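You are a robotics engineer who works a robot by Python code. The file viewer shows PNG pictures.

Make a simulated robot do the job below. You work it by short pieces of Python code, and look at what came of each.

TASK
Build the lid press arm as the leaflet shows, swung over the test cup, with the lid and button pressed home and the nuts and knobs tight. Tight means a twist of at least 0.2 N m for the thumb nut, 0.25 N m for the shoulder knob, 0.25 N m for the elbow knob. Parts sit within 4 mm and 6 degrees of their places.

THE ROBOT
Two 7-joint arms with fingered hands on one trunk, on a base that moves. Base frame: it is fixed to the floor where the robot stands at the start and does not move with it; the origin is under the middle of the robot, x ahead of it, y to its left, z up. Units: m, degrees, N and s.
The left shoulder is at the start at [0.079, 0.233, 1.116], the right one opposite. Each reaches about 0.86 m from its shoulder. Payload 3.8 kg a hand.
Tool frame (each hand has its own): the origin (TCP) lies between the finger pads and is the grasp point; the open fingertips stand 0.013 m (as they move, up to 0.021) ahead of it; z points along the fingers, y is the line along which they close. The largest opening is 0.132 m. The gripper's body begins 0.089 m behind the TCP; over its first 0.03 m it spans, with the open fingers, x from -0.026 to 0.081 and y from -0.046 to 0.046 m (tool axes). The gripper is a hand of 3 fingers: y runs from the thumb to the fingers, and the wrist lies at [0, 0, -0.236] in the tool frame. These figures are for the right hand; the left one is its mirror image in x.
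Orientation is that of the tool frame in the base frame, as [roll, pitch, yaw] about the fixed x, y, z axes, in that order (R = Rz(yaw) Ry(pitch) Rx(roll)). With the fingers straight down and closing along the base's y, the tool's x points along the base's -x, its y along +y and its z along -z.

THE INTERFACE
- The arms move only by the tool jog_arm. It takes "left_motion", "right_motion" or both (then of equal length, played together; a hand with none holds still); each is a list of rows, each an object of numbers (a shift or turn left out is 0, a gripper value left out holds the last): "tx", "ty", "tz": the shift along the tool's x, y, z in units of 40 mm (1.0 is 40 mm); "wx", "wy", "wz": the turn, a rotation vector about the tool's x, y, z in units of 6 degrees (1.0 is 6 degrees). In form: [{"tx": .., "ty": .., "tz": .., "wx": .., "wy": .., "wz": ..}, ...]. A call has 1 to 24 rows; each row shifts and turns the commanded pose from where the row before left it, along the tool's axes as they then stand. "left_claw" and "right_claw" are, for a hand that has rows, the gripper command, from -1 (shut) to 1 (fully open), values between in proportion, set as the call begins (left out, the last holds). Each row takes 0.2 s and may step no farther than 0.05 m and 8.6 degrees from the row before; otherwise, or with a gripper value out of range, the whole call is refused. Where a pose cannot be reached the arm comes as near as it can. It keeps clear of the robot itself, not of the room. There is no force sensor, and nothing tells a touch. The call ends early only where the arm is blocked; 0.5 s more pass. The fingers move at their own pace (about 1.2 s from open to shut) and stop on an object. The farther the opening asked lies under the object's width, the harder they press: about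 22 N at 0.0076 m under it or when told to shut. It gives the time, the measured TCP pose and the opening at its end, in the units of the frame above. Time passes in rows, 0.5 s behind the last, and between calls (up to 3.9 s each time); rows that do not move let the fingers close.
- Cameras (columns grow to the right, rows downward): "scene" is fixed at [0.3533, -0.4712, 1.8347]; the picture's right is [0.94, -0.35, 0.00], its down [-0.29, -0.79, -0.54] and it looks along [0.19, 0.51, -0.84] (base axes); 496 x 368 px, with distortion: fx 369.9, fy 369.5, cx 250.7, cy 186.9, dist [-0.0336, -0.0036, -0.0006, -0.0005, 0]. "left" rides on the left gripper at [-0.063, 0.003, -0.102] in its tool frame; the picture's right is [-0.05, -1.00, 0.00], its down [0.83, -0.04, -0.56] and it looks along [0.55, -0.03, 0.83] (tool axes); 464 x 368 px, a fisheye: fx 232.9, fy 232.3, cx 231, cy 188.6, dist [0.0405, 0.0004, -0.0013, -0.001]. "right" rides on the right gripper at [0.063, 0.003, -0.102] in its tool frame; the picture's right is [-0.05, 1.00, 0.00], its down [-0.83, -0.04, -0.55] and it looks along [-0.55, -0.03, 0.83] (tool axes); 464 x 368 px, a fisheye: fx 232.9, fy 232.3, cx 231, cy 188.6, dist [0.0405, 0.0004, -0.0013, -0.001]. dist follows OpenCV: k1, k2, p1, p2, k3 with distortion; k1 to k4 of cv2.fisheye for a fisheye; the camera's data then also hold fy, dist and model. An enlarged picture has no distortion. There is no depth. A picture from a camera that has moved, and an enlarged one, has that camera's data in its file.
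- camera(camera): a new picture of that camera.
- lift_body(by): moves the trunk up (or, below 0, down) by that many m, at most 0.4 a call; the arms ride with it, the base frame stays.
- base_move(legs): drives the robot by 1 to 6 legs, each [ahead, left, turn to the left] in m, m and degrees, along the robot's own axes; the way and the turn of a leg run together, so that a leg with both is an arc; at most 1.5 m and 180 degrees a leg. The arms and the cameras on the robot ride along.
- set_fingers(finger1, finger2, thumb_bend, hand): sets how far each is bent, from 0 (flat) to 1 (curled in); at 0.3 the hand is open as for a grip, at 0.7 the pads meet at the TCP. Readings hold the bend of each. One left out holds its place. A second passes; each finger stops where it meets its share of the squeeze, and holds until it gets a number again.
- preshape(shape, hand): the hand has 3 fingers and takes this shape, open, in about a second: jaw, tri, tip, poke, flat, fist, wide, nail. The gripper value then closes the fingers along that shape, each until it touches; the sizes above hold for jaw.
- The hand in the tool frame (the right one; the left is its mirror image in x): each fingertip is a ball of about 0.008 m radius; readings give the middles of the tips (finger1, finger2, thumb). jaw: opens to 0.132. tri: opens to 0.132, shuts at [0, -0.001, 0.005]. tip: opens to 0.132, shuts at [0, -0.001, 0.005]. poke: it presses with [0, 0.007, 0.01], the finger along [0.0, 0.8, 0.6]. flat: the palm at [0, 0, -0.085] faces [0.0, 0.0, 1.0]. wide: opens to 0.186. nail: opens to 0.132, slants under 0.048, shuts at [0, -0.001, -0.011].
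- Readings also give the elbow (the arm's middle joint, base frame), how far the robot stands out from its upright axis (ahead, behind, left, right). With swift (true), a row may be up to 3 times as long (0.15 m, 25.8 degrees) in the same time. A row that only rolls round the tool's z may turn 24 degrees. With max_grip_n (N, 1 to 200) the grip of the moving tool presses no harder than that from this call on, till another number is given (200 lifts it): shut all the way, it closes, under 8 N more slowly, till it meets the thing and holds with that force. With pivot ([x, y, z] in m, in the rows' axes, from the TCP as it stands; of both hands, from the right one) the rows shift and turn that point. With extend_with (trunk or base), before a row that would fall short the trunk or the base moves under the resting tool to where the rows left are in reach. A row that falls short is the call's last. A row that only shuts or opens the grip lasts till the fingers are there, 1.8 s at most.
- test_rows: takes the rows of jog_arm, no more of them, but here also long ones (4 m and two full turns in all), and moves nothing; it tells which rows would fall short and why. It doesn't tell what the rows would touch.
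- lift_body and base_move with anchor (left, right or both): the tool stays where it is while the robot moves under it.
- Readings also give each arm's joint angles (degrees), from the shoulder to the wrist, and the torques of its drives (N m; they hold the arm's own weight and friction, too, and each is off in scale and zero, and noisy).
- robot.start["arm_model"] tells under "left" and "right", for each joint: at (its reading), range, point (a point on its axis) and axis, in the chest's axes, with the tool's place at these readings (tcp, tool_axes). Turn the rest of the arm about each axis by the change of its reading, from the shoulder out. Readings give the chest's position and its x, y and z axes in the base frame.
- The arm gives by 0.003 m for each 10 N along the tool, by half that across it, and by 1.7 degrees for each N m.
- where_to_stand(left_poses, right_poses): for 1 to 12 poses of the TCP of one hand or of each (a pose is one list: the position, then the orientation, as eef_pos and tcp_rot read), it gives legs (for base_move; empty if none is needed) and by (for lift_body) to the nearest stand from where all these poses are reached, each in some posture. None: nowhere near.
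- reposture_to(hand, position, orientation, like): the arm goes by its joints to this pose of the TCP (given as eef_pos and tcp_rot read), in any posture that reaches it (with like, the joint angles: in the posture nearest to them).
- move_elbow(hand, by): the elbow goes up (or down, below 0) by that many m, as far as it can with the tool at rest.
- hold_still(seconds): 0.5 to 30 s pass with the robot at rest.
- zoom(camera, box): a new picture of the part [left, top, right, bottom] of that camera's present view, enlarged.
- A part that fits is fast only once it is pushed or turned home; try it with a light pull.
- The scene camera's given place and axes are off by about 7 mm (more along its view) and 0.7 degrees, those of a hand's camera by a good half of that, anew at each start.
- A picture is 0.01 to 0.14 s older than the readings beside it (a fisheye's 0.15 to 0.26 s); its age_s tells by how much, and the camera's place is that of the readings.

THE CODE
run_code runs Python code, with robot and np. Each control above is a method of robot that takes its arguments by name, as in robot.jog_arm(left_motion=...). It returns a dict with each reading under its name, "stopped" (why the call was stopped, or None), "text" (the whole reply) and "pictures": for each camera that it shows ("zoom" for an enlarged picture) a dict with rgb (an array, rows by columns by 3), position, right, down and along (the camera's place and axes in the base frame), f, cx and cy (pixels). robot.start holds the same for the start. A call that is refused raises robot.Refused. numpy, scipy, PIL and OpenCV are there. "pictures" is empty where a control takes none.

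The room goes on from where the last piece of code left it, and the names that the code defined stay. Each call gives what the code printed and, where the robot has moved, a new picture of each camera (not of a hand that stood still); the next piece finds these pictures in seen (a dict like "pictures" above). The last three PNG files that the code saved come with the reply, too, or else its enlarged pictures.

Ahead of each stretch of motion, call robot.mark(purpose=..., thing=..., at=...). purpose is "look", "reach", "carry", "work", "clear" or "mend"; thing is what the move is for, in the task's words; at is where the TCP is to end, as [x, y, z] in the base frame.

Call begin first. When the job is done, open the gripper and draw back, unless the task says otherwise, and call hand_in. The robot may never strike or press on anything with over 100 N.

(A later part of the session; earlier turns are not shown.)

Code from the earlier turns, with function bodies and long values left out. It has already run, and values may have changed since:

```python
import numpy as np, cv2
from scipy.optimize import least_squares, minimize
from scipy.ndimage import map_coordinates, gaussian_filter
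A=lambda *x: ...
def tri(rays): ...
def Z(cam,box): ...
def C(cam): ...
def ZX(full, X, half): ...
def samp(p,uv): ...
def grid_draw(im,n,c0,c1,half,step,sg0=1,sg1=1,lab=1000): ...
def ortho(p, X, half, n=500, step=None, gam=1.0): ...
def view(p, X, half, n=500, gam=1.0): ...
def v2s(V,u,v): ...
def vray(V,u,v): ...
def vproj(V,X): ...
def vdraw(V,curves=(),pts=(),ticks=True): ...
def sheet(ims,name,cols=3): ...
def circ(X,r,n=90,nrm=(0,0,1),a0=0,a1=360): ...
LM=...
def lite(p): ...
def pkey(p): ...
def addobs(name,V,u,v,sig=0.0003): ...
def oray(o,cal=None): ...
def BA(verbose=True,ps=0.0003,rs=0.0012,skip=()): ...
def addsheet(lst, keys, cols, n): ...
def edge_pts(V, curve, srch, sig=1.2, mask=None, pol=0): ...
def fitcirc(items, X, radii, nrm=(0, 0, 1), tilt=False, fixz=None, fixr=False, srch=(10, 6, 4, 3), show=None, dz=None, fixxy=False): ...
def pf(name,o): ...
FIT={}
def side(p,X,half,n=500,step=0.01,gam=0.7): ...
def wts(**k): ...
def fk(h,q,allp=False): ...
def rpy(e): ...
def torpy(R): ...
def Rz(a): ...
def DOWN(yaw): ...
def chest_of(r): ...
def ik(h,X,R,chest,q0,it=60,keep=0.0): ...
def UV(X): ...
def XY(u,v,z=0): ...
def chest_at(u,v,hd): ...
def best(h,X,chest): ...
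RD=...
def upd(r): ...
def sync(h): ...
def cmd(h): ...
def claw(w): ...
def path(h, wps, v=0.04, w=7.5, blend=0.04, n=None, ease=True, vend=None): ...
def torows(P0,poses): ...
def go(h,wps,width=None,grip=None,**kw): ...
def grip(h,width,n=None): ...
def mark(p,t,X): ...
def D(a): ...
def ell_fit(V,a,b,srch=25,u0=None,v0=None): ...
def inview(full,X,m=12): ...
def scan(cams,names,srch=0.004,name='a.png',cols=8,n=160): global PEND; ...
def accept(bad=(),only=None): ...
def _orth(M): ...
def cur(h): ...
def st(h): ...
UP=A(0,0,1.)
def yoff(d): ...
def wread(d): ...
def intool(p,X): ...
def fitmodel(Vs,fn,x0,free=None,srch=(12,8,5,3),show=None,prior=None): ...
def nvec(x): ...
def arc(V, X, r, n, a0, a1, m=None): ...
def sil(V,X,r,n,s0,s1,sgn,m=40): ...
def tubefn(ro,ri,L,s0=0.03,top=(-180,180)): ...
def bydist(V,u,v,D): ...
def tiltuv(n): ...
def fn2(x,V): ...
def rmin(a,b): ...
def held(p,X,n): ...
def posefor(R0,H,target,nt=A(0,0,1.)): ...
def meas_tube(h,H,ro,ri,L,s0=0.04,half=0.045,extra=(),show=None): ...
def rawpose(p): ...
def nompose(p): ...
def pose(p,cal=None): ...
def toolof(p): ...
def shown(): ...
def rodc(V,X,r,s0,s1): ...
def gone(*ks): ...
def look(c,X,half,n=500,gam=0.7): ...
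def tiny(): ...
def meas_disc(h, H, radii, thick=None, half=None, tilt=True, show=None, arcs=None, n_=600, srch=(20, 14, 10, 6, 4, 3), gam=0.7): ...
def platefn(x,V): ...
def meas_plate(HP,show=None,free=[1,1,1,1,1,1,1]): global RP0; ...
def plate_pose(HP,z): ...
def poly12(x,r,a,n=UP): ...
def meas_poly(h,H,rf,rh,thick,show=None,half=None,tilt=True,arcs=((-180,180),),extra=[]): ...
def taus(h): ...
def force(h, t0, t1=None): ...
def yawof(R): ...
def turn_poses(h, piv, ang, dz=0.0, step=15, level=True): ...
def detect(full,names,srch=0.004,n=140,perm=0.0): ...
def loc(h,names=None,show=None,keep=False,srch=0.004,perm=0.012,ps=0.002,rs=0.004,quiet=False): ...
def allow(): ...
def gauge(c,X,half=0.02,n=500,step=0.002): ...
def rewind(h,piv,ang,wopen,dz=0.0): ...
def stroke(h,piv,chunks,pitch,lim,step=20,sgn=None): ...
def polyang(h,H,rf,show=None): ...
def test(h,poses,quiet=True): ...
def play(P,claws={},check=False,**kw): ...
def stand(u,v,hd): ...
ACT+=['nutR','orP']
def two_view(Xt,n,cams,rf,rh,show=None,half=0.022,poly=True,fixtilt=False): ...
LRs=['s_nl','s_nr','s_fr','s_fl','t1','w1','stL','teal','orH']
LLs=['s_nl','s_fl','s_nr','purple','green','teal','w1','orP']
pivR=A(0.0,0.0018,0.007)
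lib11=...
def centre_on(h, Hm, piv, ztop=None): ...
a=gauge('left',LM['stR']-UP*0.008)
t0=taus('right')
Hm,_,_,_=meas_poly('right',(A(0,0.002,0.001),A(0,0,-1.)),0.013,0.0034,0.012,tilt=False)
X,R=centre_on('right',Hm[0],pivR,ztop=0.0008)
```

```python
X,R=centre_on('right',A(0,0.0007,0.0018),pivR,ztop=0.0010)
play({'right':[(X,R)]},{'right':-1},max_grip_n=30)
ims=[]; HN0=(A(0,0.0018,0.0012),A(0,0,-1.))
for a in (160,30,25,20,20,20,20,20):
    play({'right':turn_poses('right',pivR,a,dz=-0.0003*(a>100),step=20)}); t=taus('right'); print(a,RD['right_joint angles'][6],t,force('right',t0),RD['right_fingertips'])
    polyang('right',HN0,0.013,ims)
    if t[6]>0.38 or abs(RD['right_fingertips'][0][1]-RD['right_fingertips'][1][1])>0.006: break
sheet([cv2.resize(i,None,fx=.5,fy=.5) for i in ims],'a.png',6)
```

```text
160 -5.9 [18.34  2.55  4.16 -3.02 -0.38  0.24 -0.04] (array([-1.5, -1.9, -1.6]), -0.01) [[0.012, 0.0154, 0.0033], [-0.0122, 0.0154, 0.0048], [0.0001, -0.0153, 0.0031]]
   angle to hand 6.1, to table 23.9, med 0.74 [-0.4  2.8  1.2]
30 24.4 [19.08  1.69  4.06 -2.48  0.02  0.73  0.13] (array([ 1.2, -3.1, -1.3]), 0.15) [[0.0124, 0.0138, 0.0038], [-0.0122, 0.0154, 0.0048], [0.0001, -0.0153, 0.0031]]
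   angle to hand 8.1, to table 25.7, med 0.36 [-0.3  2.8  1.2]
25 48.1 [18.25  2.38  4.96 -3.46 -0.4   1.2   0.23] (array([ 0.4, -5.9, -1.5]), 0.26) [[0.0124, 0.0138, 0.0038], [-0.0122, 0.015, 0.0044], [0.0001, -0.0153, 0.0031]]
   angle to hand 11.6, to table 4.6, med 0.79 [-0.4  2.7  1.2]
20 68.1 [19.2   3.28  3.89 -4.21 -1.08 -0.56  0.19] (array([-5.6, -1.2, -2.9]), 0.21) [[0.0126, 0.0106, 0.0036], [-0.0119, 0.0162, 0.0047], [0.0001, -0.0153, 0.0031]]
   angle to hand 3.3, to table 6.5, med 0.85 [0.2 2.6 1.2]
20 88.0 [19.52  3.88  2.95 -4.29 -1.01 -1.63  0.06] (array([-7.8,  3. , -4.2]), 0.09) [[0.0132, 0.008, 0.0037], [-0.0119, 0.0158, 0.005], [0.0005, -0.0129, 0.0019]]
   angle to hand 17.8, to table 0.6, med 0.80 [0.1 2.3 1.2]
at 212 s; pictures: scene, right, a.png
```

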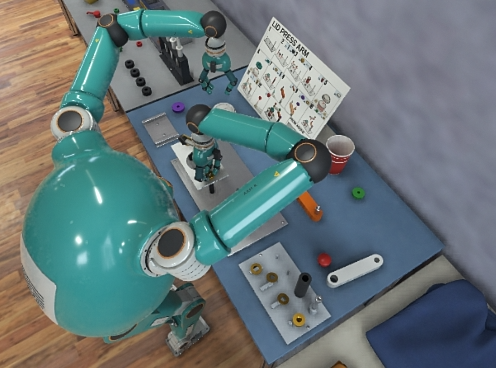

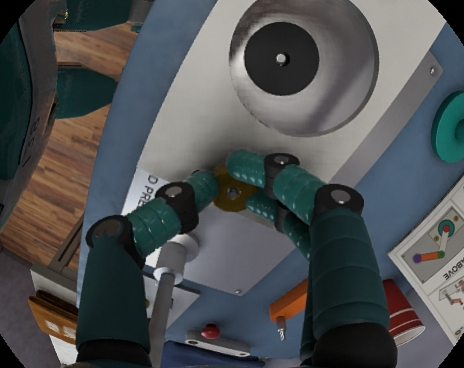

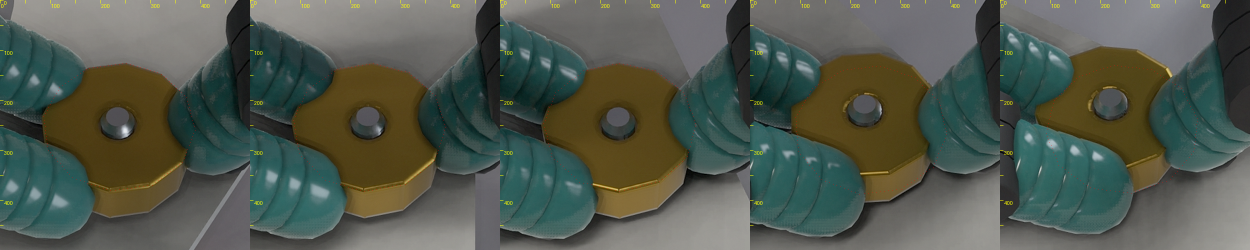

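```python
mark('work','thumb nut',cmd('right')[0])
rewind('right',pivR,60,0.035,dz=-0.0003)
t0=taus('right'); print(t0)
loc('right',ACT,perm=0.03); loc('left',LLs,quiet=True); st('right'); Hm=intool(C('right'),A(*LM['stR'][:2],0.9453))/1000; print(Hm)
sheet([gauge('left',LM['stR']-UP*0.008,half=0.04,step=0.005),vdraw(look('right',LM['stR'],0.03))],'a.png')
```

```text
[17.07  2.22  3.17 -2.29 -0.05 -0.05 -0.03]
loc right corr [ 0.5  0.1 -1.7] [ 0.04  0.01 -2.2 ] sd [0.2 0.2 0.2] s_nl:0.1 s_nr:0.1 t1:0.0 orH:0.1 whS:0.0 stR:0.0 
right t 214.4 uvz [0.4843 0.0684 0.946 ] rpy [179.7  -0.2 179.9] | meas-cmd mm [-0.4 -1.6 -0.1] deg [ 0.27  0.24 -2.09] | w 0.036
   q [124.5, 45.6, -75.9, 127.5, 105.5, -83.6, 28.4] tau [17.07, 2.22, 3.17, -2.29, -0.05, -0.05, -0.03] elbow [ 0.61  -0.201  1.207] tips [[12.1, 25.7, 5.1], [-11.9, 26.2, 5.0], [0.1, -26.8, 4.1]]
[-0.0005  0.0027  0.0007]
at 214 s; pictures: scene, right, a.png
```

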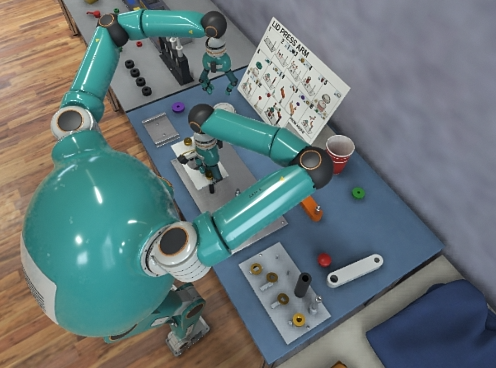

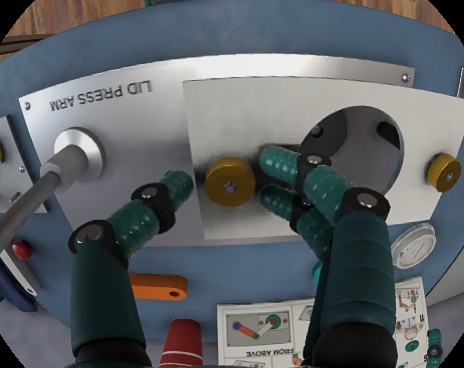

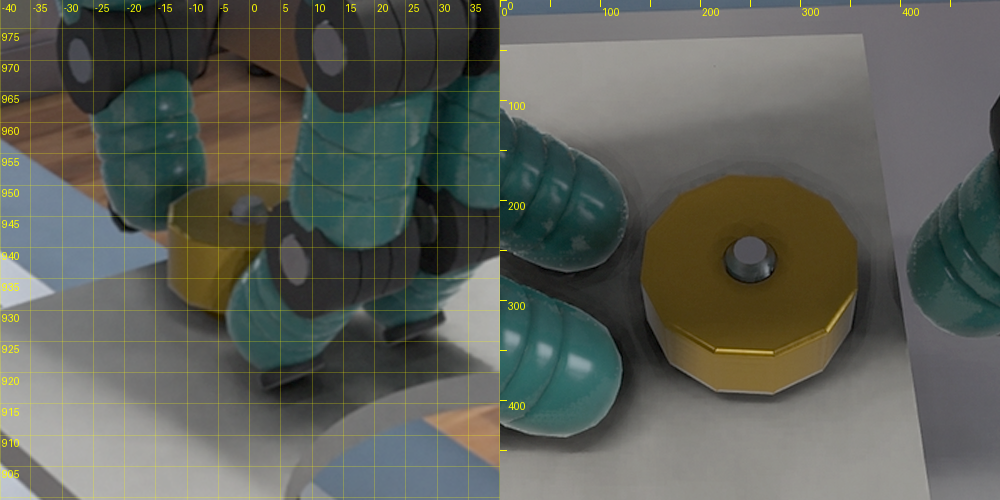

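```python
X,R=centre_on('right',Hm,pivR,ztop=-0.0013)
play({'right':[(X,R)]}); print(force('right',t0),taus('right'))
loc('right',['s_nl','s_nr','t1','orH','whS','stR'],perm=0.03); print(intool(C('right'),A(*LM['stR'][:2],0.9453)))
play({'right':[cmd('right')]},{'right':-1},max_grip_n=18); print(force('right',t0),taus('right'),RD['right_fingertips'])
ims=[vdraw(look('left',LM['stR']-UP*0.008,0.035)),vdraw(look('right',LM['stR'],0.03))]
sheet(ims,'a.png')
```

```text
(array([-0.2,  0.4,  1.7]), 0.02) [16.15  2.02  2.8  -2.08 -0.05 -0.17 -0.01]
loc right corr [-0.2 -1.8 -0.7] [-0.01  0.03 -0.02] sd [0.2 0.2 0.2] s_nl:0.1 s_nr:0.1 t1:0.0 orH:0.1 whS:0.1 stR:0.0 
[-0.0169  1.6869  0.1433]
(array([-0.6,  2.3,  4.8]), -0.01) [15.51  2.38  1.58 -1.01  0.   -0.58 -0.03] [[0.0117, 0.0136, 0.0062], [-0.0122, 0.014, 0.0054], [-0.0001, -0.0203, 0.0045]]
at 217 s; pictures: scene, right, a.png
```

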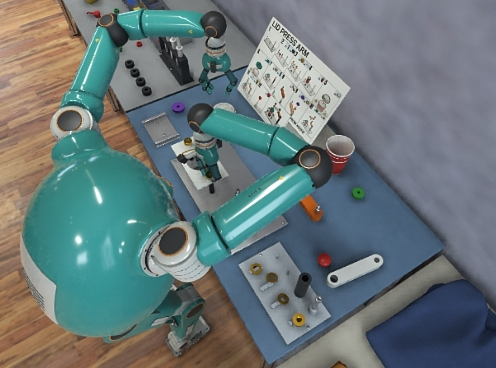

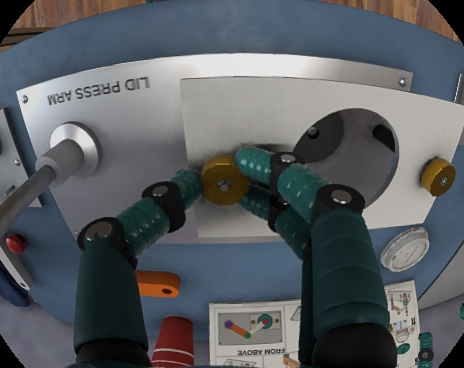

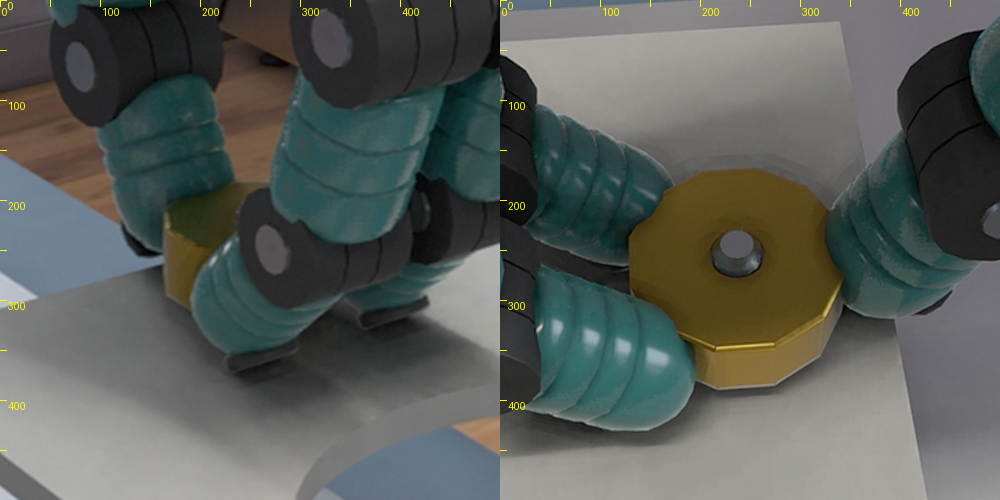

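```python
lib11+=r'''
def polyang(h,H,rf,show=None,hb=0.0095):
    p=C(h); T,R=toolof(p); X=T+R@H[0]; half=rf*1.7
    V=view(ZX(p,X,half*1.15),X,half,n=400,gam=0.7); n=-R[:,2]
    im=gaussian_filter(V['rgb'].astype(float),(1.2,1.2,0)); gy,gx=np.gradient(im,axis=(0,1)); G_=np.sqrt(np.sqrt((gx**2+gy**2).sum(-1)))
    o,_=pose(p); e=(o-X); e-=n*(e@n); e/=np.linalg.norm(e)
    def curves(x):
        c=X+R@A(x[0],x[1],x[2])/1000; P=poly12(c,rf,x[3],n); Q=poly12(c-n*hb,rf,x[3],n); return P,Q[(Q-c)@e>0.6*rf]
    def sc(x):
        P,Q=curves(x); uv=vproj(V,np.vstack([P,Q])); return -map_coordinates(G_,[uv[:,1],uv[:,0]],order=1).sum()
    c0=sorted((sc((dx,dy,0,a)),dx,dy,a) for dx in np.arange(-4,4.1,.4) for dy in np.arange(-4,4.1,.4) for a in range(0,30,5))[:6]
    rs=[minimize(sc,[c[1],c[2],0,c[3]],method='Nelder-Mead',options=dict(initial_simplex=A(c[1],c[2],0,c[3])+np.vstack([np.zeros(4),np.diag([.2,.2,.8,3])]))) for c in c0]
    x=min(rs,key=lambda r:r.fun).x; yw=np.degrees(np.arctan2(R[1,0],R[0,0]))
    if show is not None: show.append(vdraw(V,curves(x)))
    print('   angle to hand %.1f, to table %.1f'%((x[3]-yw)%30,x[3]%30),(H[0]*1000+x[:3]).round(1))
    return (H[0]+x[:3]/1000,H[1])
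'''
open('lib11.py','w').write(lib11); exec(lib11)
ims=[]; HN0=(A(0,0.0,0.0003),A(0,0,-1.))
HN0=polyang('right',HN0,0.013,ims)
for i,a in enumerate((15,15,15,15,15)):
    play({'right':turn_poses('right',A(0,0.0008,0.007),a,dz=0.0007*(i==0),step=20)}); t=taus('right'); print(a,RD['right_joint angles'][6],t,force('right',t0),RD['right_fingertips'])
    HN0=polyang('right',HN0,0.013,ims)
    if t[6]>0.38 or abs(RD['right_fingertips'][0][1]-RD['right_fingertips'][1][1])>0.005: break
sheet([cv2.resize(i,None,fx=.6,fy=.6) for i in ims],'a.png',6)
```

```text
angle to hand 27.1, to table 9.6 [ 0.8 -0.3  0.8]
15 43.3 [14.34  0.09  2.41  0.29  0.78  1.64  0.04] (array([ 6.9, -4. ,  8.6]), 0.05) [[0.0128, 0.0142, 0.0065], [-0.0118, 0.0048, 0.0042], [0.0, -0.0152, 0.0024]]
   angle to hand 6.2, to table 3.6 [2.7 0.9 0.3]
at 217 s; pictures: scene, right, a.png
```

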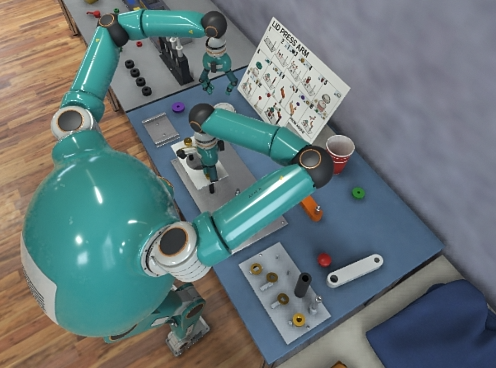

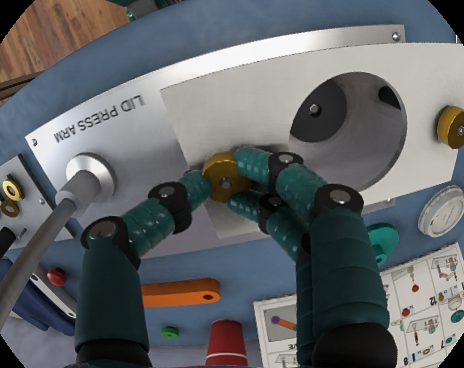

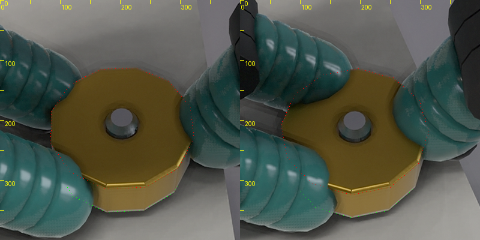

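```python
rewind('right',pivR,30,0.035,dz=0.0)
t0=taus('right'); print(t0)
LRs2=['s_nl','s_nr','s_fl','s_fr','t1','orH','whS','stR','stL','teal','w1']
loc('right',LRs2,perm=0.03); Hm=intool(C('right'),A(*LM['stR'][:2],0.9453))/1000; print(Hm*1000)
X,R=centre_on('right',Hm,pivR,ztop=0.0006)
play({'right':[(X,R)]*2})
play({'right':[cmd('right')]},{'right':claw(0.015)},max_grip_n=30); print(force('right',t0),taus('right'),RD['right_fingertips'],RD['right_width'])
ims=[]; HN0=polyang('right',(A(0,0.0018,0.0006),A(0,0,-1.)),0.013,ims)
for i,a in enumerate((12,12,12,12,12)):
    play({'right':turn_poses('right',pivR,a,step=20)}); t=taus('right'); print(a,RD['right_joint angles'][6],t,force('right',t0),RD['right_fingertips'])
    HN0=polyang('right',HN0,0.013,ims)
    if t[6]>0.38 or abs(RD['right_fingertips'][0][1]-RD['right_fingertips'][1][1])>0.006: break
sheet([cv2.resize(i,None,fx=.6,fy=.6) for i in ims],'a.png',6)
```

```text
[17.53  1.96  3.5  -1.63 -0.07 -0.04  0.01]
loc right corr [-0.3 -0.6 -1.3] [ 0.06  0.08 -0.2 ] sd [0.2 0.2 0.2] s_nl:0.2 s_nr:0.2 s_fr:0.1 orH:0.3 stR:0.2 teal:0.0 
[1.0301 0.7628 1.4396]
(array([-0.2, -0.9, -1.4]), -0.01) [18.22  1.65  3.86 -2.39 -0.16  0.11 -0.01] [[0.0119, 0.0185, 0.0042], [-0.0117, 0.017, 0.0023], [-0.0001, -0.0173, 0.0023]] 0.0255
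   angle to hand 18.8, to table 16.3 [ 1.   3.3 -1.7]
12 25.9 [18.18  2.73  2.78 -2.85 -0.57  0.01  0.11] (array([-2.1, -1.6,  1.3]), 0.11) [[0.0126, 0.0137, 0.003], [-0.012, 0.0165, 0.0042], [-0.0002, -0.0152, 0.0017]]
   angle to hand 26.6, to table 12.5 [-0.1  3.2 -1.6]
12 37.8 [17.55  2.05  3.37 -3.12 -0.3   0.47  0.11] (array([-0.3, -2.8,  0.9]), 0.12) [[0.0121, 0.0153, 0.0037], [-0.012, 0.0165, 0.0042], [0.0002, -0.0158, 0.0016]]
   angle to hand 13.1, to table 16.9 [ 0.3  3.  -1.3]
12 49.9 [17.85  2.15  3.11 -2.78 -0.87 -0.09  0.01] (array([-3.1, -1.7,  1.6]), 0.0) [[0.0125, 0.0116, 0.0031], [-0.0116, 0.013, 0.0037], [-0.0007, -0.0141, 0.0017]]
   angle to hand 22.7, to table 14.4 [ 0.3  3.4 -2. ]
12 61.3 [13.58  0.92  1.55 -2.07 -0.73  1.07 -0.01] (array([-0.5, -5.4, 12.5]), -0.01) [[0.0126, 0.0159, 0.0049], [-0.0119, 0.0134, 0.0055], [0.0005, -0.0166, 0.0042]]
   angle to hand 6.9, to table 16.4 [ 0.8  2.8 -0.2]
12 73.0 [14.76  1.2   2.14 -2.3  -0.69  0.73  0.05] (array([-0.9, -4.3,  8.9]), 0.05) [[0.0126, 0.0159, 0.0049], [-0.0119, 0.0144, 0.005], [0.0005, -0.0171, 0.0027]]
   angle to hand 10.9, to table 8.6 [ 0.3  3.  -0.4]
at 250 s; pictures: scene, right, a.png
```

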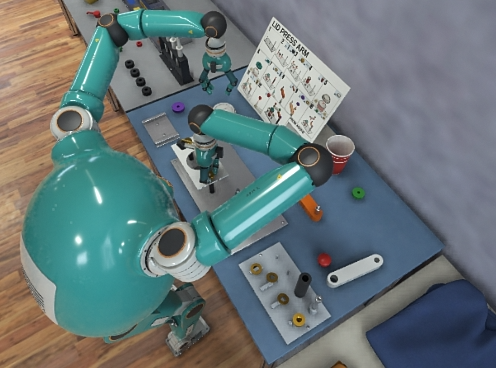

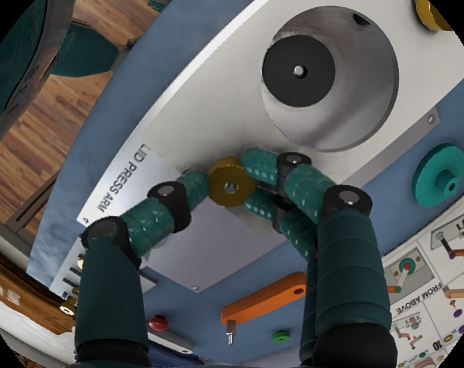

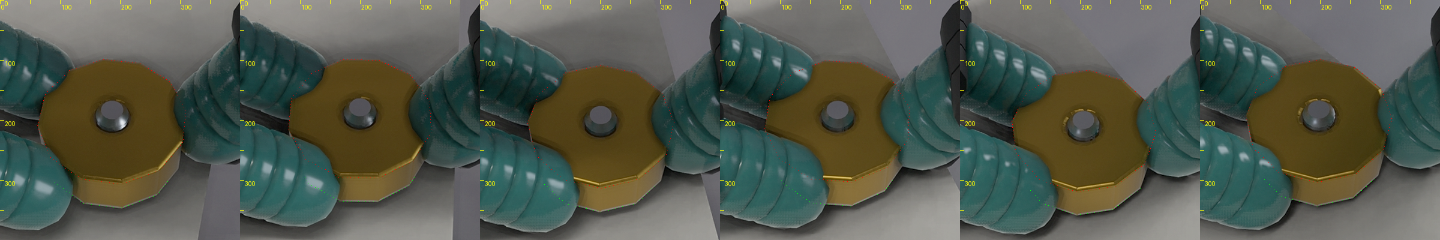

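```python
mark('mend','thumb nut',cmd('right')[0])
grip('right',0.035)
play({'right':turn_poses('right',pivR,-40,dz=0.001,step=20)})
t0=taus('right'); print(t0)
loc('right',LRs2,perm=0.03); loc('left',LLs,quiet=True); st('right'); Hm=intool(C('right'),A(*LM['stR'][:2],0.9453))/1000; print(Hm*1000)
ims=[]; polyang('right',(Hm,A(0,0,-1.)),0.013,ims)
ims+=[gauge('left',LM['stR']-UP*0.008,half=0.035,step=0.005,n=600)]
sheet(ims,'a.png')
```

```text
[16.09  1.66  2.06 -1.12  0.41 -0.18 -0.06]
loc right corr [ 1.2 -0.6 -0.5] [-0.19  0.15 -1.7 ] sd [0.2 0.2 0.2] s_nl:0.1 s_nr:0.0 t1:0.1 orH:0.2 whS:0.0 stR:0.1 
right t 252.1 uvz [0.4842 0.0689 0.9453] rpy [179.6  -0.1 174.9] | meas-cmd mm [-0.3 -0.8  0.3] deg [ 0.44  0.04 -2.13] | w 0.0363
   q [124.2, 45.6, -76.5, 127.9, 104.6, -82.7, 34.1] tau [16.09, 1.66, 2.06, -1.12, 0.41, -0.18, -0.06] elbow [ 0.611 -0.204  1.208] tips [[12.3, 25.9, 4.6], [-12.4, 25.4, 5.0], [0.1, -26.9, 4.9]]
[-0.3     2.3176  0.0036]
   angle to hand 4.5, to table 10.3 [ 0.2  2.2 -0.4]
at 252 s; pictures: scene, right, a.png
```

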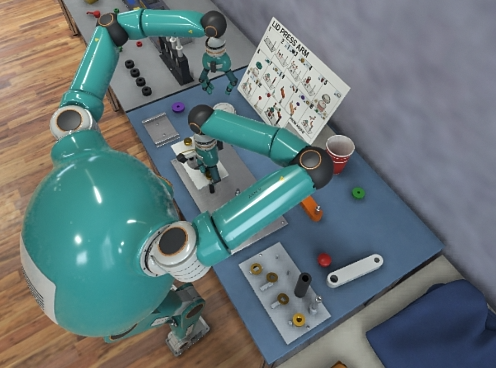

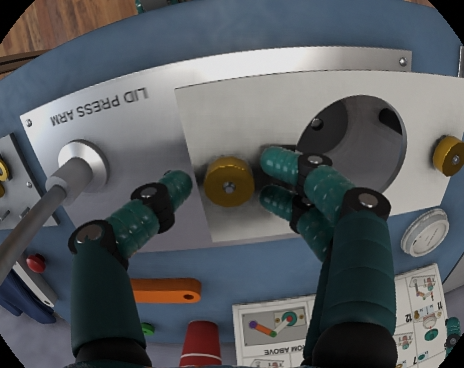

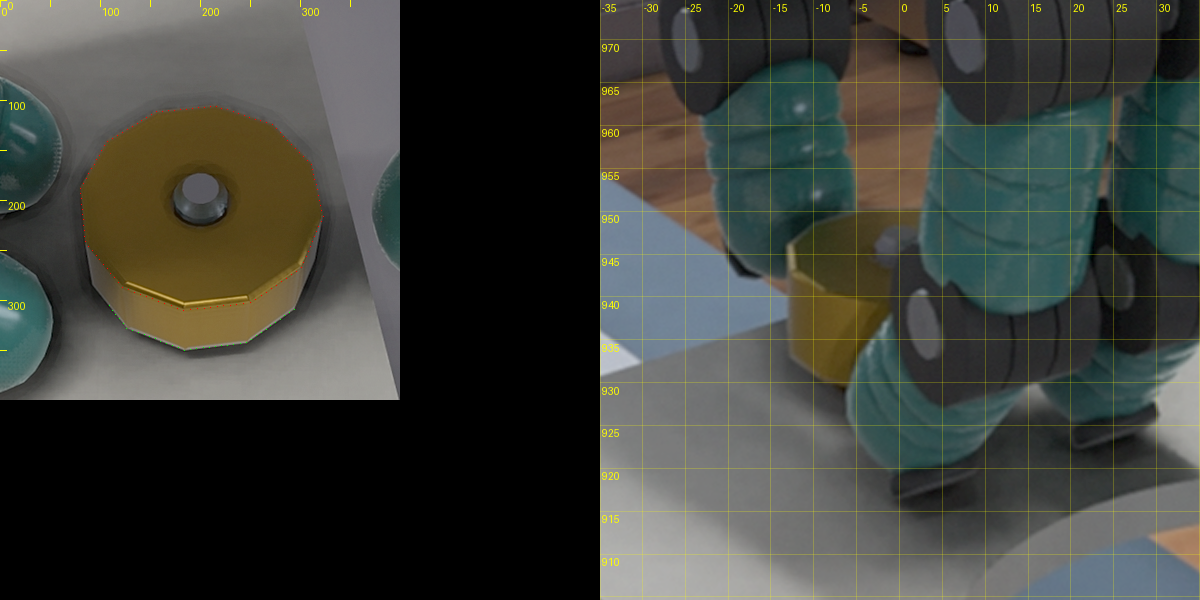

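```python
tiny()
X,R=cmd('right'); X=X+UP*0.0015
play({'right':[(X,R)]*2}); t0=taus('right'); print(t0)
Hm=polyang('right',(A(0.0002,0.0022,0.001),A(0,0,-1.)),0.013)
mark('work','thumb nut',X)
play({'right':[cmd('right')]},{'right':-1},max_grip_n=16); print(RD['time_s'],taus('right'),RD['right_fingertips'])
for i,a in enumerate((16,14,14,14)):
    P=turn_poses('right',pivR,a,dz=-0.0008*(i==0),step=20)
    if i<2: P=[(x+r@A(-0.0004,0,0),r) for x,r in P]
    play({'right':P}); t=taus('right'); print(RD['time_s'],RD['right_joint angles'][6],t,force('right',t0),RD['right_fingertips'])
    if t[6]>0.38 or abs(RD['right_fingertips'][0][1]-RD['right_fingertips'][1][1])>0.006: break
ims=[]; polyang('right',Hm,0.013,ims); sheet(ims,'a.png')
```

```text
[17.24  1.95  2.81 -2.35  0.03 -0.12  0.05]
   angle to hand 2.4, to table 9.9 [-0.1  2.1 -0.4]
254.1 [17.16  2.21  3.21 -2.31 -0.31  0.39  0.07] [[0.0116, 0.0121, 0.0045], [-0.012, 0.0137, 0.0052], [0.0004, -0.0148, 0.0029]]
254.8 50.4 [16.94  3.25  2.5  -4.67 -1.81 -0.01 -0.11] (array([-6.7, -4.1,  3.4]), -0.15) [[0.0121, 0.0068, 0.0023], [-0.0118, 0.0158, 0.005], [-0.0002, -0.013, 0.0026]]
   angle to hand 17.1, to table 8.7 [-2.4  2.8 -0.4]
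at 255 s; pictures: scene, right, a.png
```

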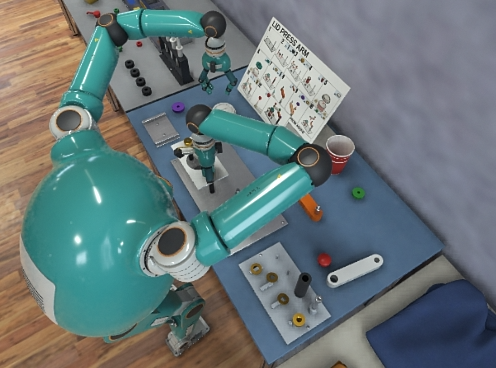

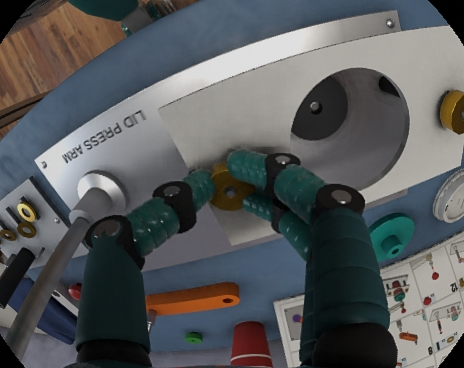

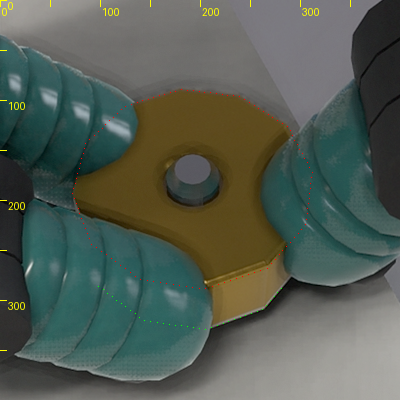

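```python
loc('right',LRs2,perm=0.03); loc('left',LLs,quiet=True); st('right'); print(intool(C('right'),A(*LM['stR'][:2],0.9453)))
X,R=cur('right'); tips=[X+R@t for t in A(RD['right_fingertips'])]; print([UV(t) for t in tips])
ims=[]
for c in ('left','scene','right'):
    V=look(c,LM['stR']-UP*0.006,0.033,n=500); o,_=pose(V['src'])
    ims.append(vdraw(V,[circ(t,0.008,nrm=o-t) for t in tips]+[circ(A(*LM['stR'][:2],0.9453),0.0132)]))
sheet(ims,'a.png')
```

```text
loc right corr [ 0.9 -1.4 -2. ] [0.38 0.26 1.04] sd [0.2 0.2 0.2] s_nl:0.2 s_nr:0.0 t1:0.1 orH:0.2 stR:0.2 teal:0.0 w1:0.1 
right t 254.8 uvz [0.4812 0.0695 0.945 ] rpy [179.8  -0.  161.7] | meas-cmd mm [-3.2 -0.1 -0.7] deg [ 0.17 -0.02  0.74] | w 0.013
   q [125.6, 45.2, -77.6, 128.0, 105.6, -82.3, 50.4] tau [16.94, 3.25, 2.5, -4.67, -1.81, -0.01, -0.11] elbow [ 0.608 -0.199  1.214] tips [[12.1, 6.8, 2.3], [-11.8, 15.8, 5.0], [-0.2, -13.0, 2.6]]
[-2.8707  2.6556 -0.2568]
[array([0.4718, 0.0798, 0.9428]), array([0.4973, 0.0809, 0.9401]), array([0.4773, 0.0571, 0.9424])]
at 255 s; pictures: a.png
```

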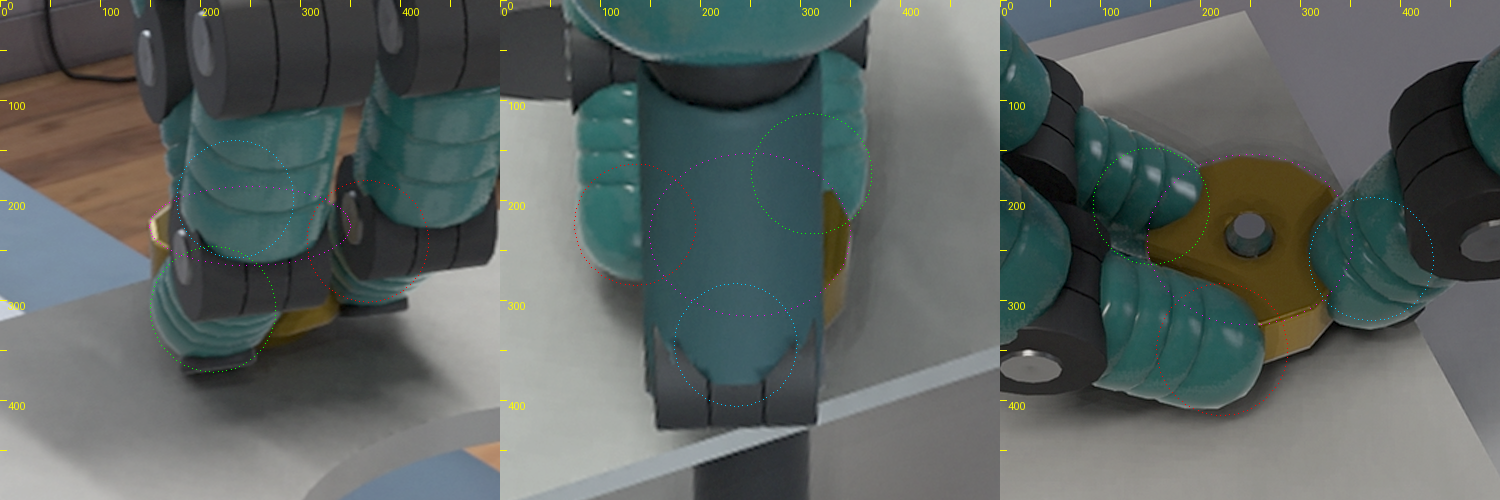

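```python
tiny()
X,R=cmd('right'); mark('clear','thumb nut',X+UP*0.06)
grip('right',0.04)
Xc=A(*LM['cup'][:2],0.99); print(UV(LM['cup']))
Pr=path('right',[(X+UP*0.06,R),(XY(0.66,0.0,1.03),D(225)),(XY(0.84,-0.055,1.01),D(275))],blend=0.04,v=0.035,w=8)
Rl=D(250); pivL=A(-0.0012,0.002,0.007)
Xl=A(*LM['stR'][:2],0.965)-Rl@A(pivL[0],pivL[1],0)
sync('left')
Pl=path('left',[(XY(0.56,0.16,1.02),Rl),(Xl+UP*0.04,Rl),(Xl,Rl)],blend=0.04,v=0.035)
print(len(Pr),len(Pl),test('right',Pr),test('left',Pl))
mark('reach','test cup',Pr[-1][0])
play({'right':Pr},check=True)
mark('reach','thumb nut',Xl)
play({'left':Pl},{'left':claw(0.036)},check=True)
loc('left'); loc('right'); st('left'); st('right'); print(intool(C('left'),A(*LM['stR'][:2],0.9453)))
```

```text
[ 0.8855 -0.0446  0.9516]
left hand would fall short: row 9, 10, 11, 12 (row 9: the arm would meet the other arm; short by 0.034 m and 0.0 degrees; the last pose is in reach with the trunk moved by -0.2 m; with extend_with the robot looks for a place from which the rows are in reach)
left fingertips at the last pose, as now bent (base frame): [[0.438, 0.175, 0.96], [0.435, 0.151, 0.96], [0.493, 0.154, 0.961]]
19 12 True False
loc left corr [ 0.4  0.4 -0. ] [-0.07  0.07  0.06] sd [0.2 0.2 0.3] s_nr:0.1 t1:0.5 orH:0.0 whS:0.0 w1:0.3 stR:0.1 
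loc right corr [ 1.5 -0.1 -1.8] [-0.01 -0.    0.06] sd [0.3 0.4 0.4] s_nl:0.1 s_fr:0.1 orH:0.0 teal:0.0 orP:0.1 
left t 263.6 uvz [0.4854 0.0689 0.9642] rpy [ 179.9    0.1 -110.1] | meas-cmd mm [-0.8 -0.5 -0.8] deg [ 0.12  0.05 -0.14] | w 0.036
   q [131.5, 41.9, -79.2, 122.6, -70.2, 80.9, 75.8] tau [11.12, 5.48, 6.63, -1.55, -0.01, -0.02, -0.14] elbow [0.486 0.364 1.241] tips [[-12.0, 26.7, 5.1], [12.5, 26.3, 4.7], [0.3, -27.2, 3.6]]
right t 263.6 uvz [ 0.8401 -0.0575  1.0098] rpy [179.8   0.3 -85.4] | meas-cmd mm [ 0.1 -2.5 -0.2] deg [ 0.32  0.27 -0.44] | w 0.0411
   q [116.4, 51.3, -68.4, 57.8, 94.2, -103.4, -139.3] tau [24.38, 3.42, 3.27, -0.56, -0.03, -0.08, -0.05] elbow [ 0.615 -0.241  1.176] tips [[12.2, 28.4, 5.5], [-12.5, 28.6, 4.8], [0.4, -29.3, 4.2]]
[-1.8803  1.3789 18.955 ]
at 264 s; pictures: scene, right, left
```

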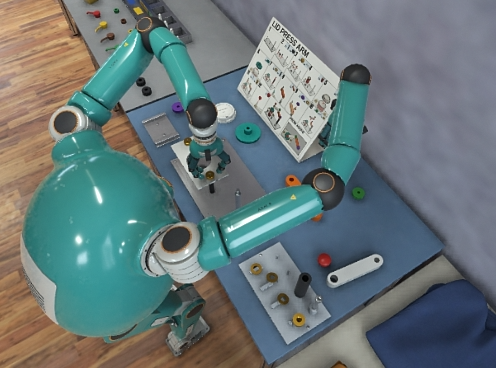

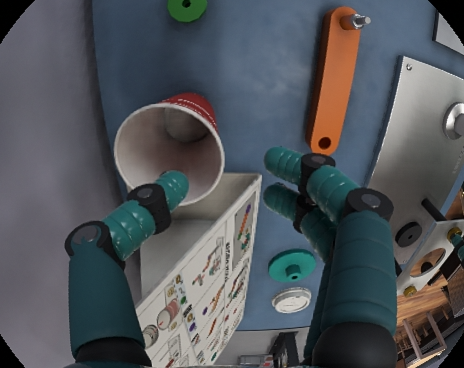

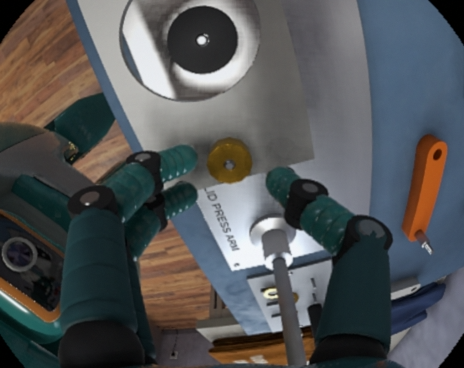

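```python
tiny()
Hm=intool(C('left'),A(*LM['stR'][:2],0.9453))/1000
X,R=centre_on('left',Hm,pivL,ztop=0.0015); t0=taus('left')
go('left',[(X+UP*0.008,R),(X,R)],v=0.006,blend=0.003)
LL2=['s_nr','s_fr','s_nl','s_fl','t1','orH','whS','w1','stR','teal']
loc('left',LL2); st('left'); Hm=intool(C('left'),A(*LM['stR'][:2],0.9453))/1000; print(Hm*1000,force('left',t0))
HmL=polyang('left',(Hm,A(0,0,-1.)),0.013)
```

```text
loc left corr [-0.8  0.3 -1. ] [0.04 0.02 0.  ] sd [0.2 0.2 0.3] s_nr:0.1 t1:0.4 orH:0.1 whS:0.0 w1:0.4 stR:0.1 
left t 265.0 uvz [0.4877 0.0685 0.9461] rpy [ 179.9    0.1 -110.2] | meas-cmd mm [ 0.7 -1.2 -1.4] deg [ 0.11  0.09 -0.19] | w 0.036
   q [129.7, 41.1, -80.8, 123.1, -72.9, 79.7, 76.3] tau [11.38, 5.15, 6.68, -1.19, 0.03, -0.01, -0.08] elbow [0.491 0.362 1.228] tips [[-12.0, 26.7, 5.1], [12.5, 26.3, 4.7], [0.3, -27.2, 3.6]]
[-1.4448  3.6889  0.8574] (array([ 0.4,  0.1, -0. ]), -0.05)
   angle to hand 19.0, to table 9.7 [-1.9  3.7 -0.2]
at 265 s; pictures: scene, left
```

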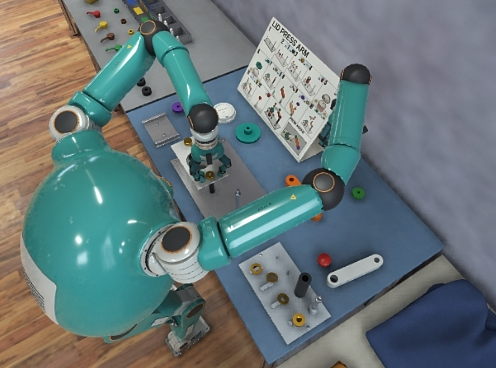

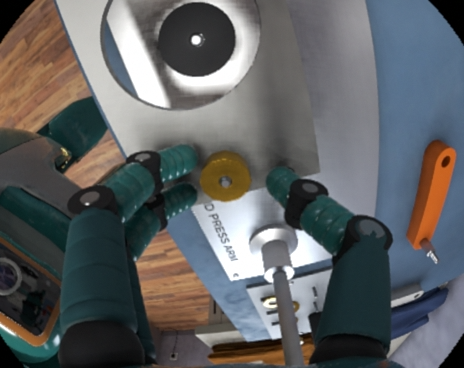

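```python
X,R=centre_on('left',Hm,A(-0.0012,0.0024,0),ztop=0.0012)
mark('work','thumb nut',X)
play({'left':[(X,R)]*2}); t0=taus('left')
play({'left':[cmd('left')]},{'left':-1},max_grip_n=18); print(RD['time_s'],taus('left'),RD['left_fingertips'],RD['left_width'])
for i,a in enumerate((14,12,12,12,12)):
    play({'left':turn_poses('left',A(-0.0009,0.0015,0.007),a,step=20)}); t=taus('left'); print(RD['time_s'],RD['left_joint angles'][6],t,force('left',t0),RD['left_fingertips'])
    if t[6]<-0.45 or abs(RD['left_fingertips'][0][1]-RD['left_fingertips'][1][1])>0.005: break
ims=[]; polyang('left',(A(-0.002,0.0025,0.001),A(0,0,-1.)),0.013,ims); sheet(ims,'a.png')
```

```text
266.9 [11.7   4.08  6.97 -1.49  0.13  0.06 -0.04] [[-0.0118, 0.018, 0.0057], [0.0115, 0.0158, 0.0043], [-0.0001, -0.0178, 0.0039]] 0.0195
267.6 63.2 [11.63  6.1   6.06 -1.19 -0.48  0.41 -0.31] (array([-2.3, -2.1,  1.8]), 0.29) [[-0.0118, 0.018, 0.0057], [0.0114, 0.0151, 0.0058], [0.0009, -0.0169, 0.004]]
268.2 51.9 [11.79  5.24  6.45 -1.46 -0.44  0.55 -0.44] (array([-2.2, -2.6,  0.6]), 0.42) [[-0.0118, 0.018, 0.0057], [0.0123, 0.0156, 0.0045], [0.0009, -0.0169, 0.004]]
268.9 40.3 [12.38  7.87  6.64 -2.3  -1.3   0.67 -0.28] (array([-5.9, -2.8, -0.4]), 0.27) [[-0.0121, 0.0191, 0.0047], [0.0126, 0.0118, 0.0032], [0.0003, -0.0166, 0.0036]]
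   angle to hand 20.4, to table 3.5 [-4.4  2.4  0.4]
at 269 s; pictures: scene, left, a.png
```

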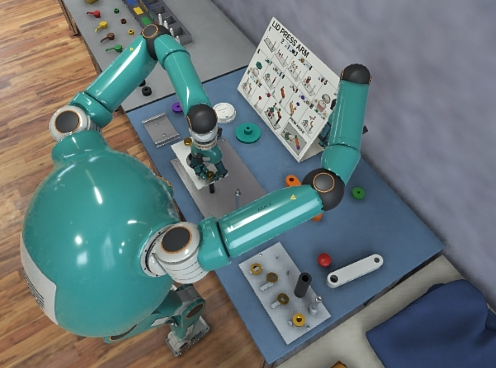

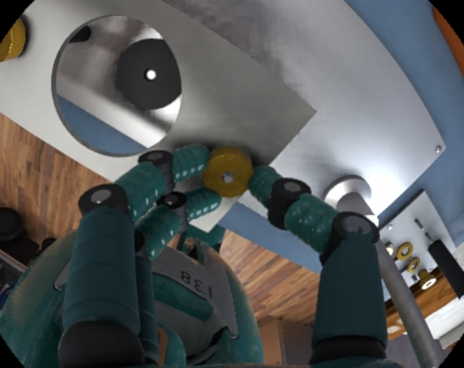

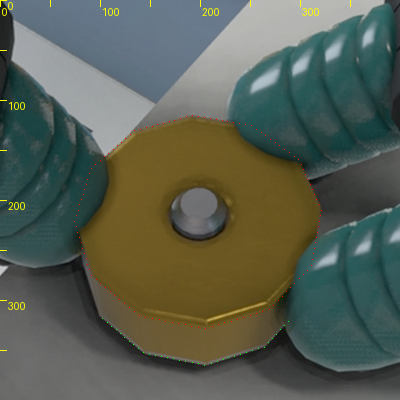

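```python
X,R=cmd('left'); mark('clear','thumb nut',X+UP*0.06)
grip('left',0.04)
Xl=A(*FIT['lid']['X'][:2],0.985)+XY(0.002,0.003)
Pl=path('left',[(X+UP*0.07,R),(XY(0.62,0.24,1.02),D(225)),(Xl,D(228))],blend=0.04,v=0.035)
sync('right')
Xc=A(*LM['cup'][:2],0.985)
Pr=path('right',[(Xc,D(278))],n=7)
mark('reach','test cup',Xc)
play({'left':Pl,'right':[cmd('right')]*(len(Pl)-7)+Pr},{'left':claw(0.102),'right':claw(0.102)},check=True)
loc('left',keep=True); loc('right',keep=True); st('left'); st('right')
ims=[]
Vc=[look(c,LM['cup'],0.055) for c in ('right',)]
o=fitcirc([(Vc[0],0,0,360),(Vc[0],1,0,360)],LM['cup'],[0.0447,0.0415],fixz=0.9525,show=ims); pf('cup',o); print(UV(o['X']))
Vl=[look(c,FIT['lid']['X'],0.055) for c in ('left','scene')]
o2=fitcirc([(V,0,0,360) for V in Vl],FIT['lid']['X']+A(0.001,0.003,-0.003),[0.04],show=ims,srch=(20,12,8,5,3)); pf('lid',o2); print(UV(o2['X']))
sheet(ims,'a.png')
```

```text
loc left corr [-0.3 -0.4 -0.8] [-0.06 -0.   -0.  ] sd [0.2 0.1 0.2] s_nl:0.0 s_fl:0.1 purple:0.1 green:0.1 whS:0.1 teal:0.2 w1:0.1 
loc right corr [ 0.  -0.1 -0.3] [-0.18 -0.16 -0.42] sd [0.3 0.4 0.3] s_nl:0.2 s_fr:0.3 orH:0.0 teal:0.1 orP:0.2 
left t 273.4 uvz [0.6842 0.3627 0.9818] rpy [ 179.7   -0.1 -131.9] | meas-cmd mm [ 0.5 -0.2 -3.2] deg [0.1  0.28 0.06] | w 0.0998
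   q [116.5, 66.6, -77.9, 84.3, -77.2, 94.7, -9.7] tau [14.02, 4.66, 7.11, -0.65, -0.07, -0.08, 0.04] elbow [0.419 0.494 1.19 ] tips [[-12.0, 59.6, 5.3], [11.9, 58.7, 4.2], [0.1, -60.2, 4.2]]
right t 273.4 uvz [ 0.8852 -0.0466  0.9846] rpy [-179.6   -0.   -82.2] | meas-cmd mm [-0.3 -2.  -0.4] deg [ 0.01 -0.35 -0.16] | w 0.0994
   q [117.6, 39.3, -70.4, 33.2, 89.7, -100.4, -156.6] tau [25.46, 3.12, 1.99, -0.5, -0.03, -0.06, -0.05] elbow [ 0.62  -0.176  1.166] tips [[12.1, 59.7, 4.9], [-12.1, 58.9, 4.3], [0.4, -60.1, 3.7]]
cup X [0.8772 0.1246 0.9525] d mm [89.79 83.87] n [0. 0. 1.] tilt 0.0 med 0.40
[ 0.8849 -0.0437  0.9525]
lid X [0.6041 0.4849 0.8588] d mm [80.5] n [0. 0. 1.] tilt 0.0 med 0.49
[0.685  0.3617 0.8588]
at 273 s; pictures: scene, right, left, a.png
```

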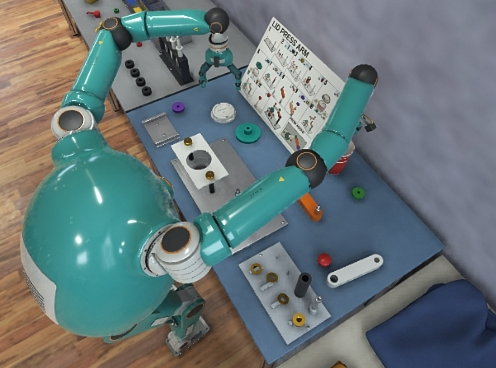

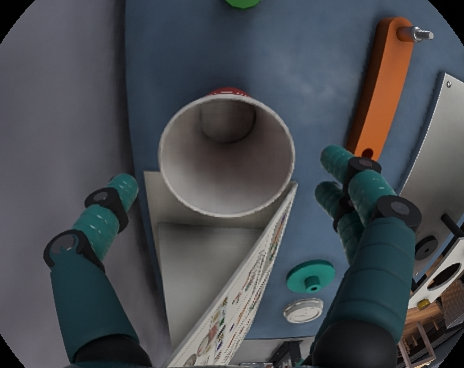

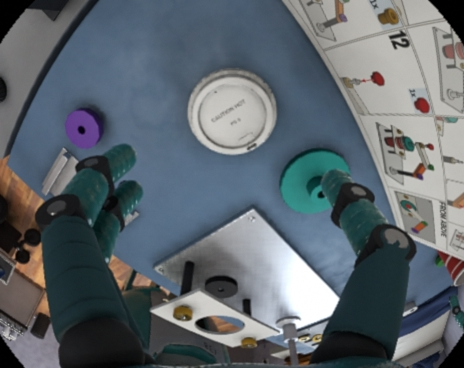

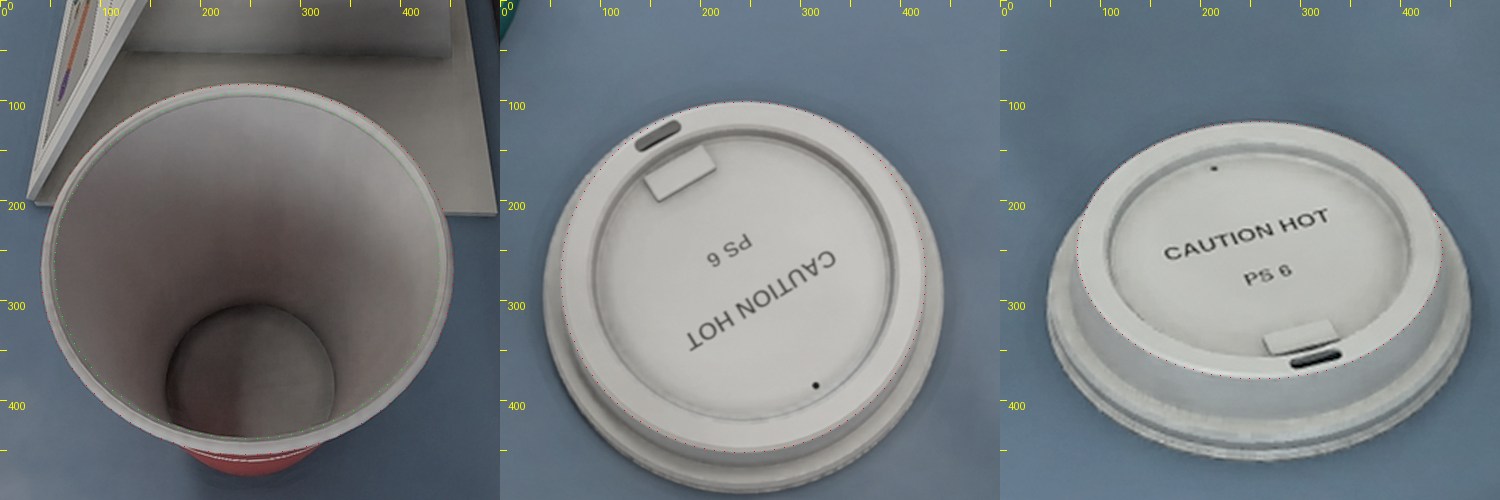

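```python
tiny(); CUP=o['X'].copy(); LID=o2['X'].copy()
sync('right'); R=D(278); X=A(*CUP[:2],0.943)
go('right',[(X+UP*0.025,R),(X,R)],v=0.012,blend=0.005); st('right')
Hc=(A(0,0,-0.0095),A(0,0,-1.))
Hc,_,_,_=meas_disc('right',Hc,[0.0449,0.0419],tilt=False,half=0.06)
```

```text
right t 274.8 uvz [ 0.8849 -0.0432  0.9411] rpy [-179.9   -0.   -81.7] | meas-cmd mm [ 0.   0.5 -1.9] deg [ 0.   -0.1   0.34] | w 0.0994
   q [113.0, 40.1, -69.6, 38.0, 88.7, -96.9, -153.9] tau [25.55, 3.13, 2.14, -0.24, -0.05, 0.03, 0.02] elbow [ 0.625 -0.186  1.141] tips [[12.1, 59.7, 4.9], [-12.1, 58.9, 4.3], [0.4, -60.1, 3.7]]
disc top [ 0.8847 -0.0439  0.9509] tilt [-0.1 -0. ] med 0.97
  in tool [ 0.6  0.4 -9.8] [ 0. -0. -1.]
at 275 s; pictures: scene, right
```

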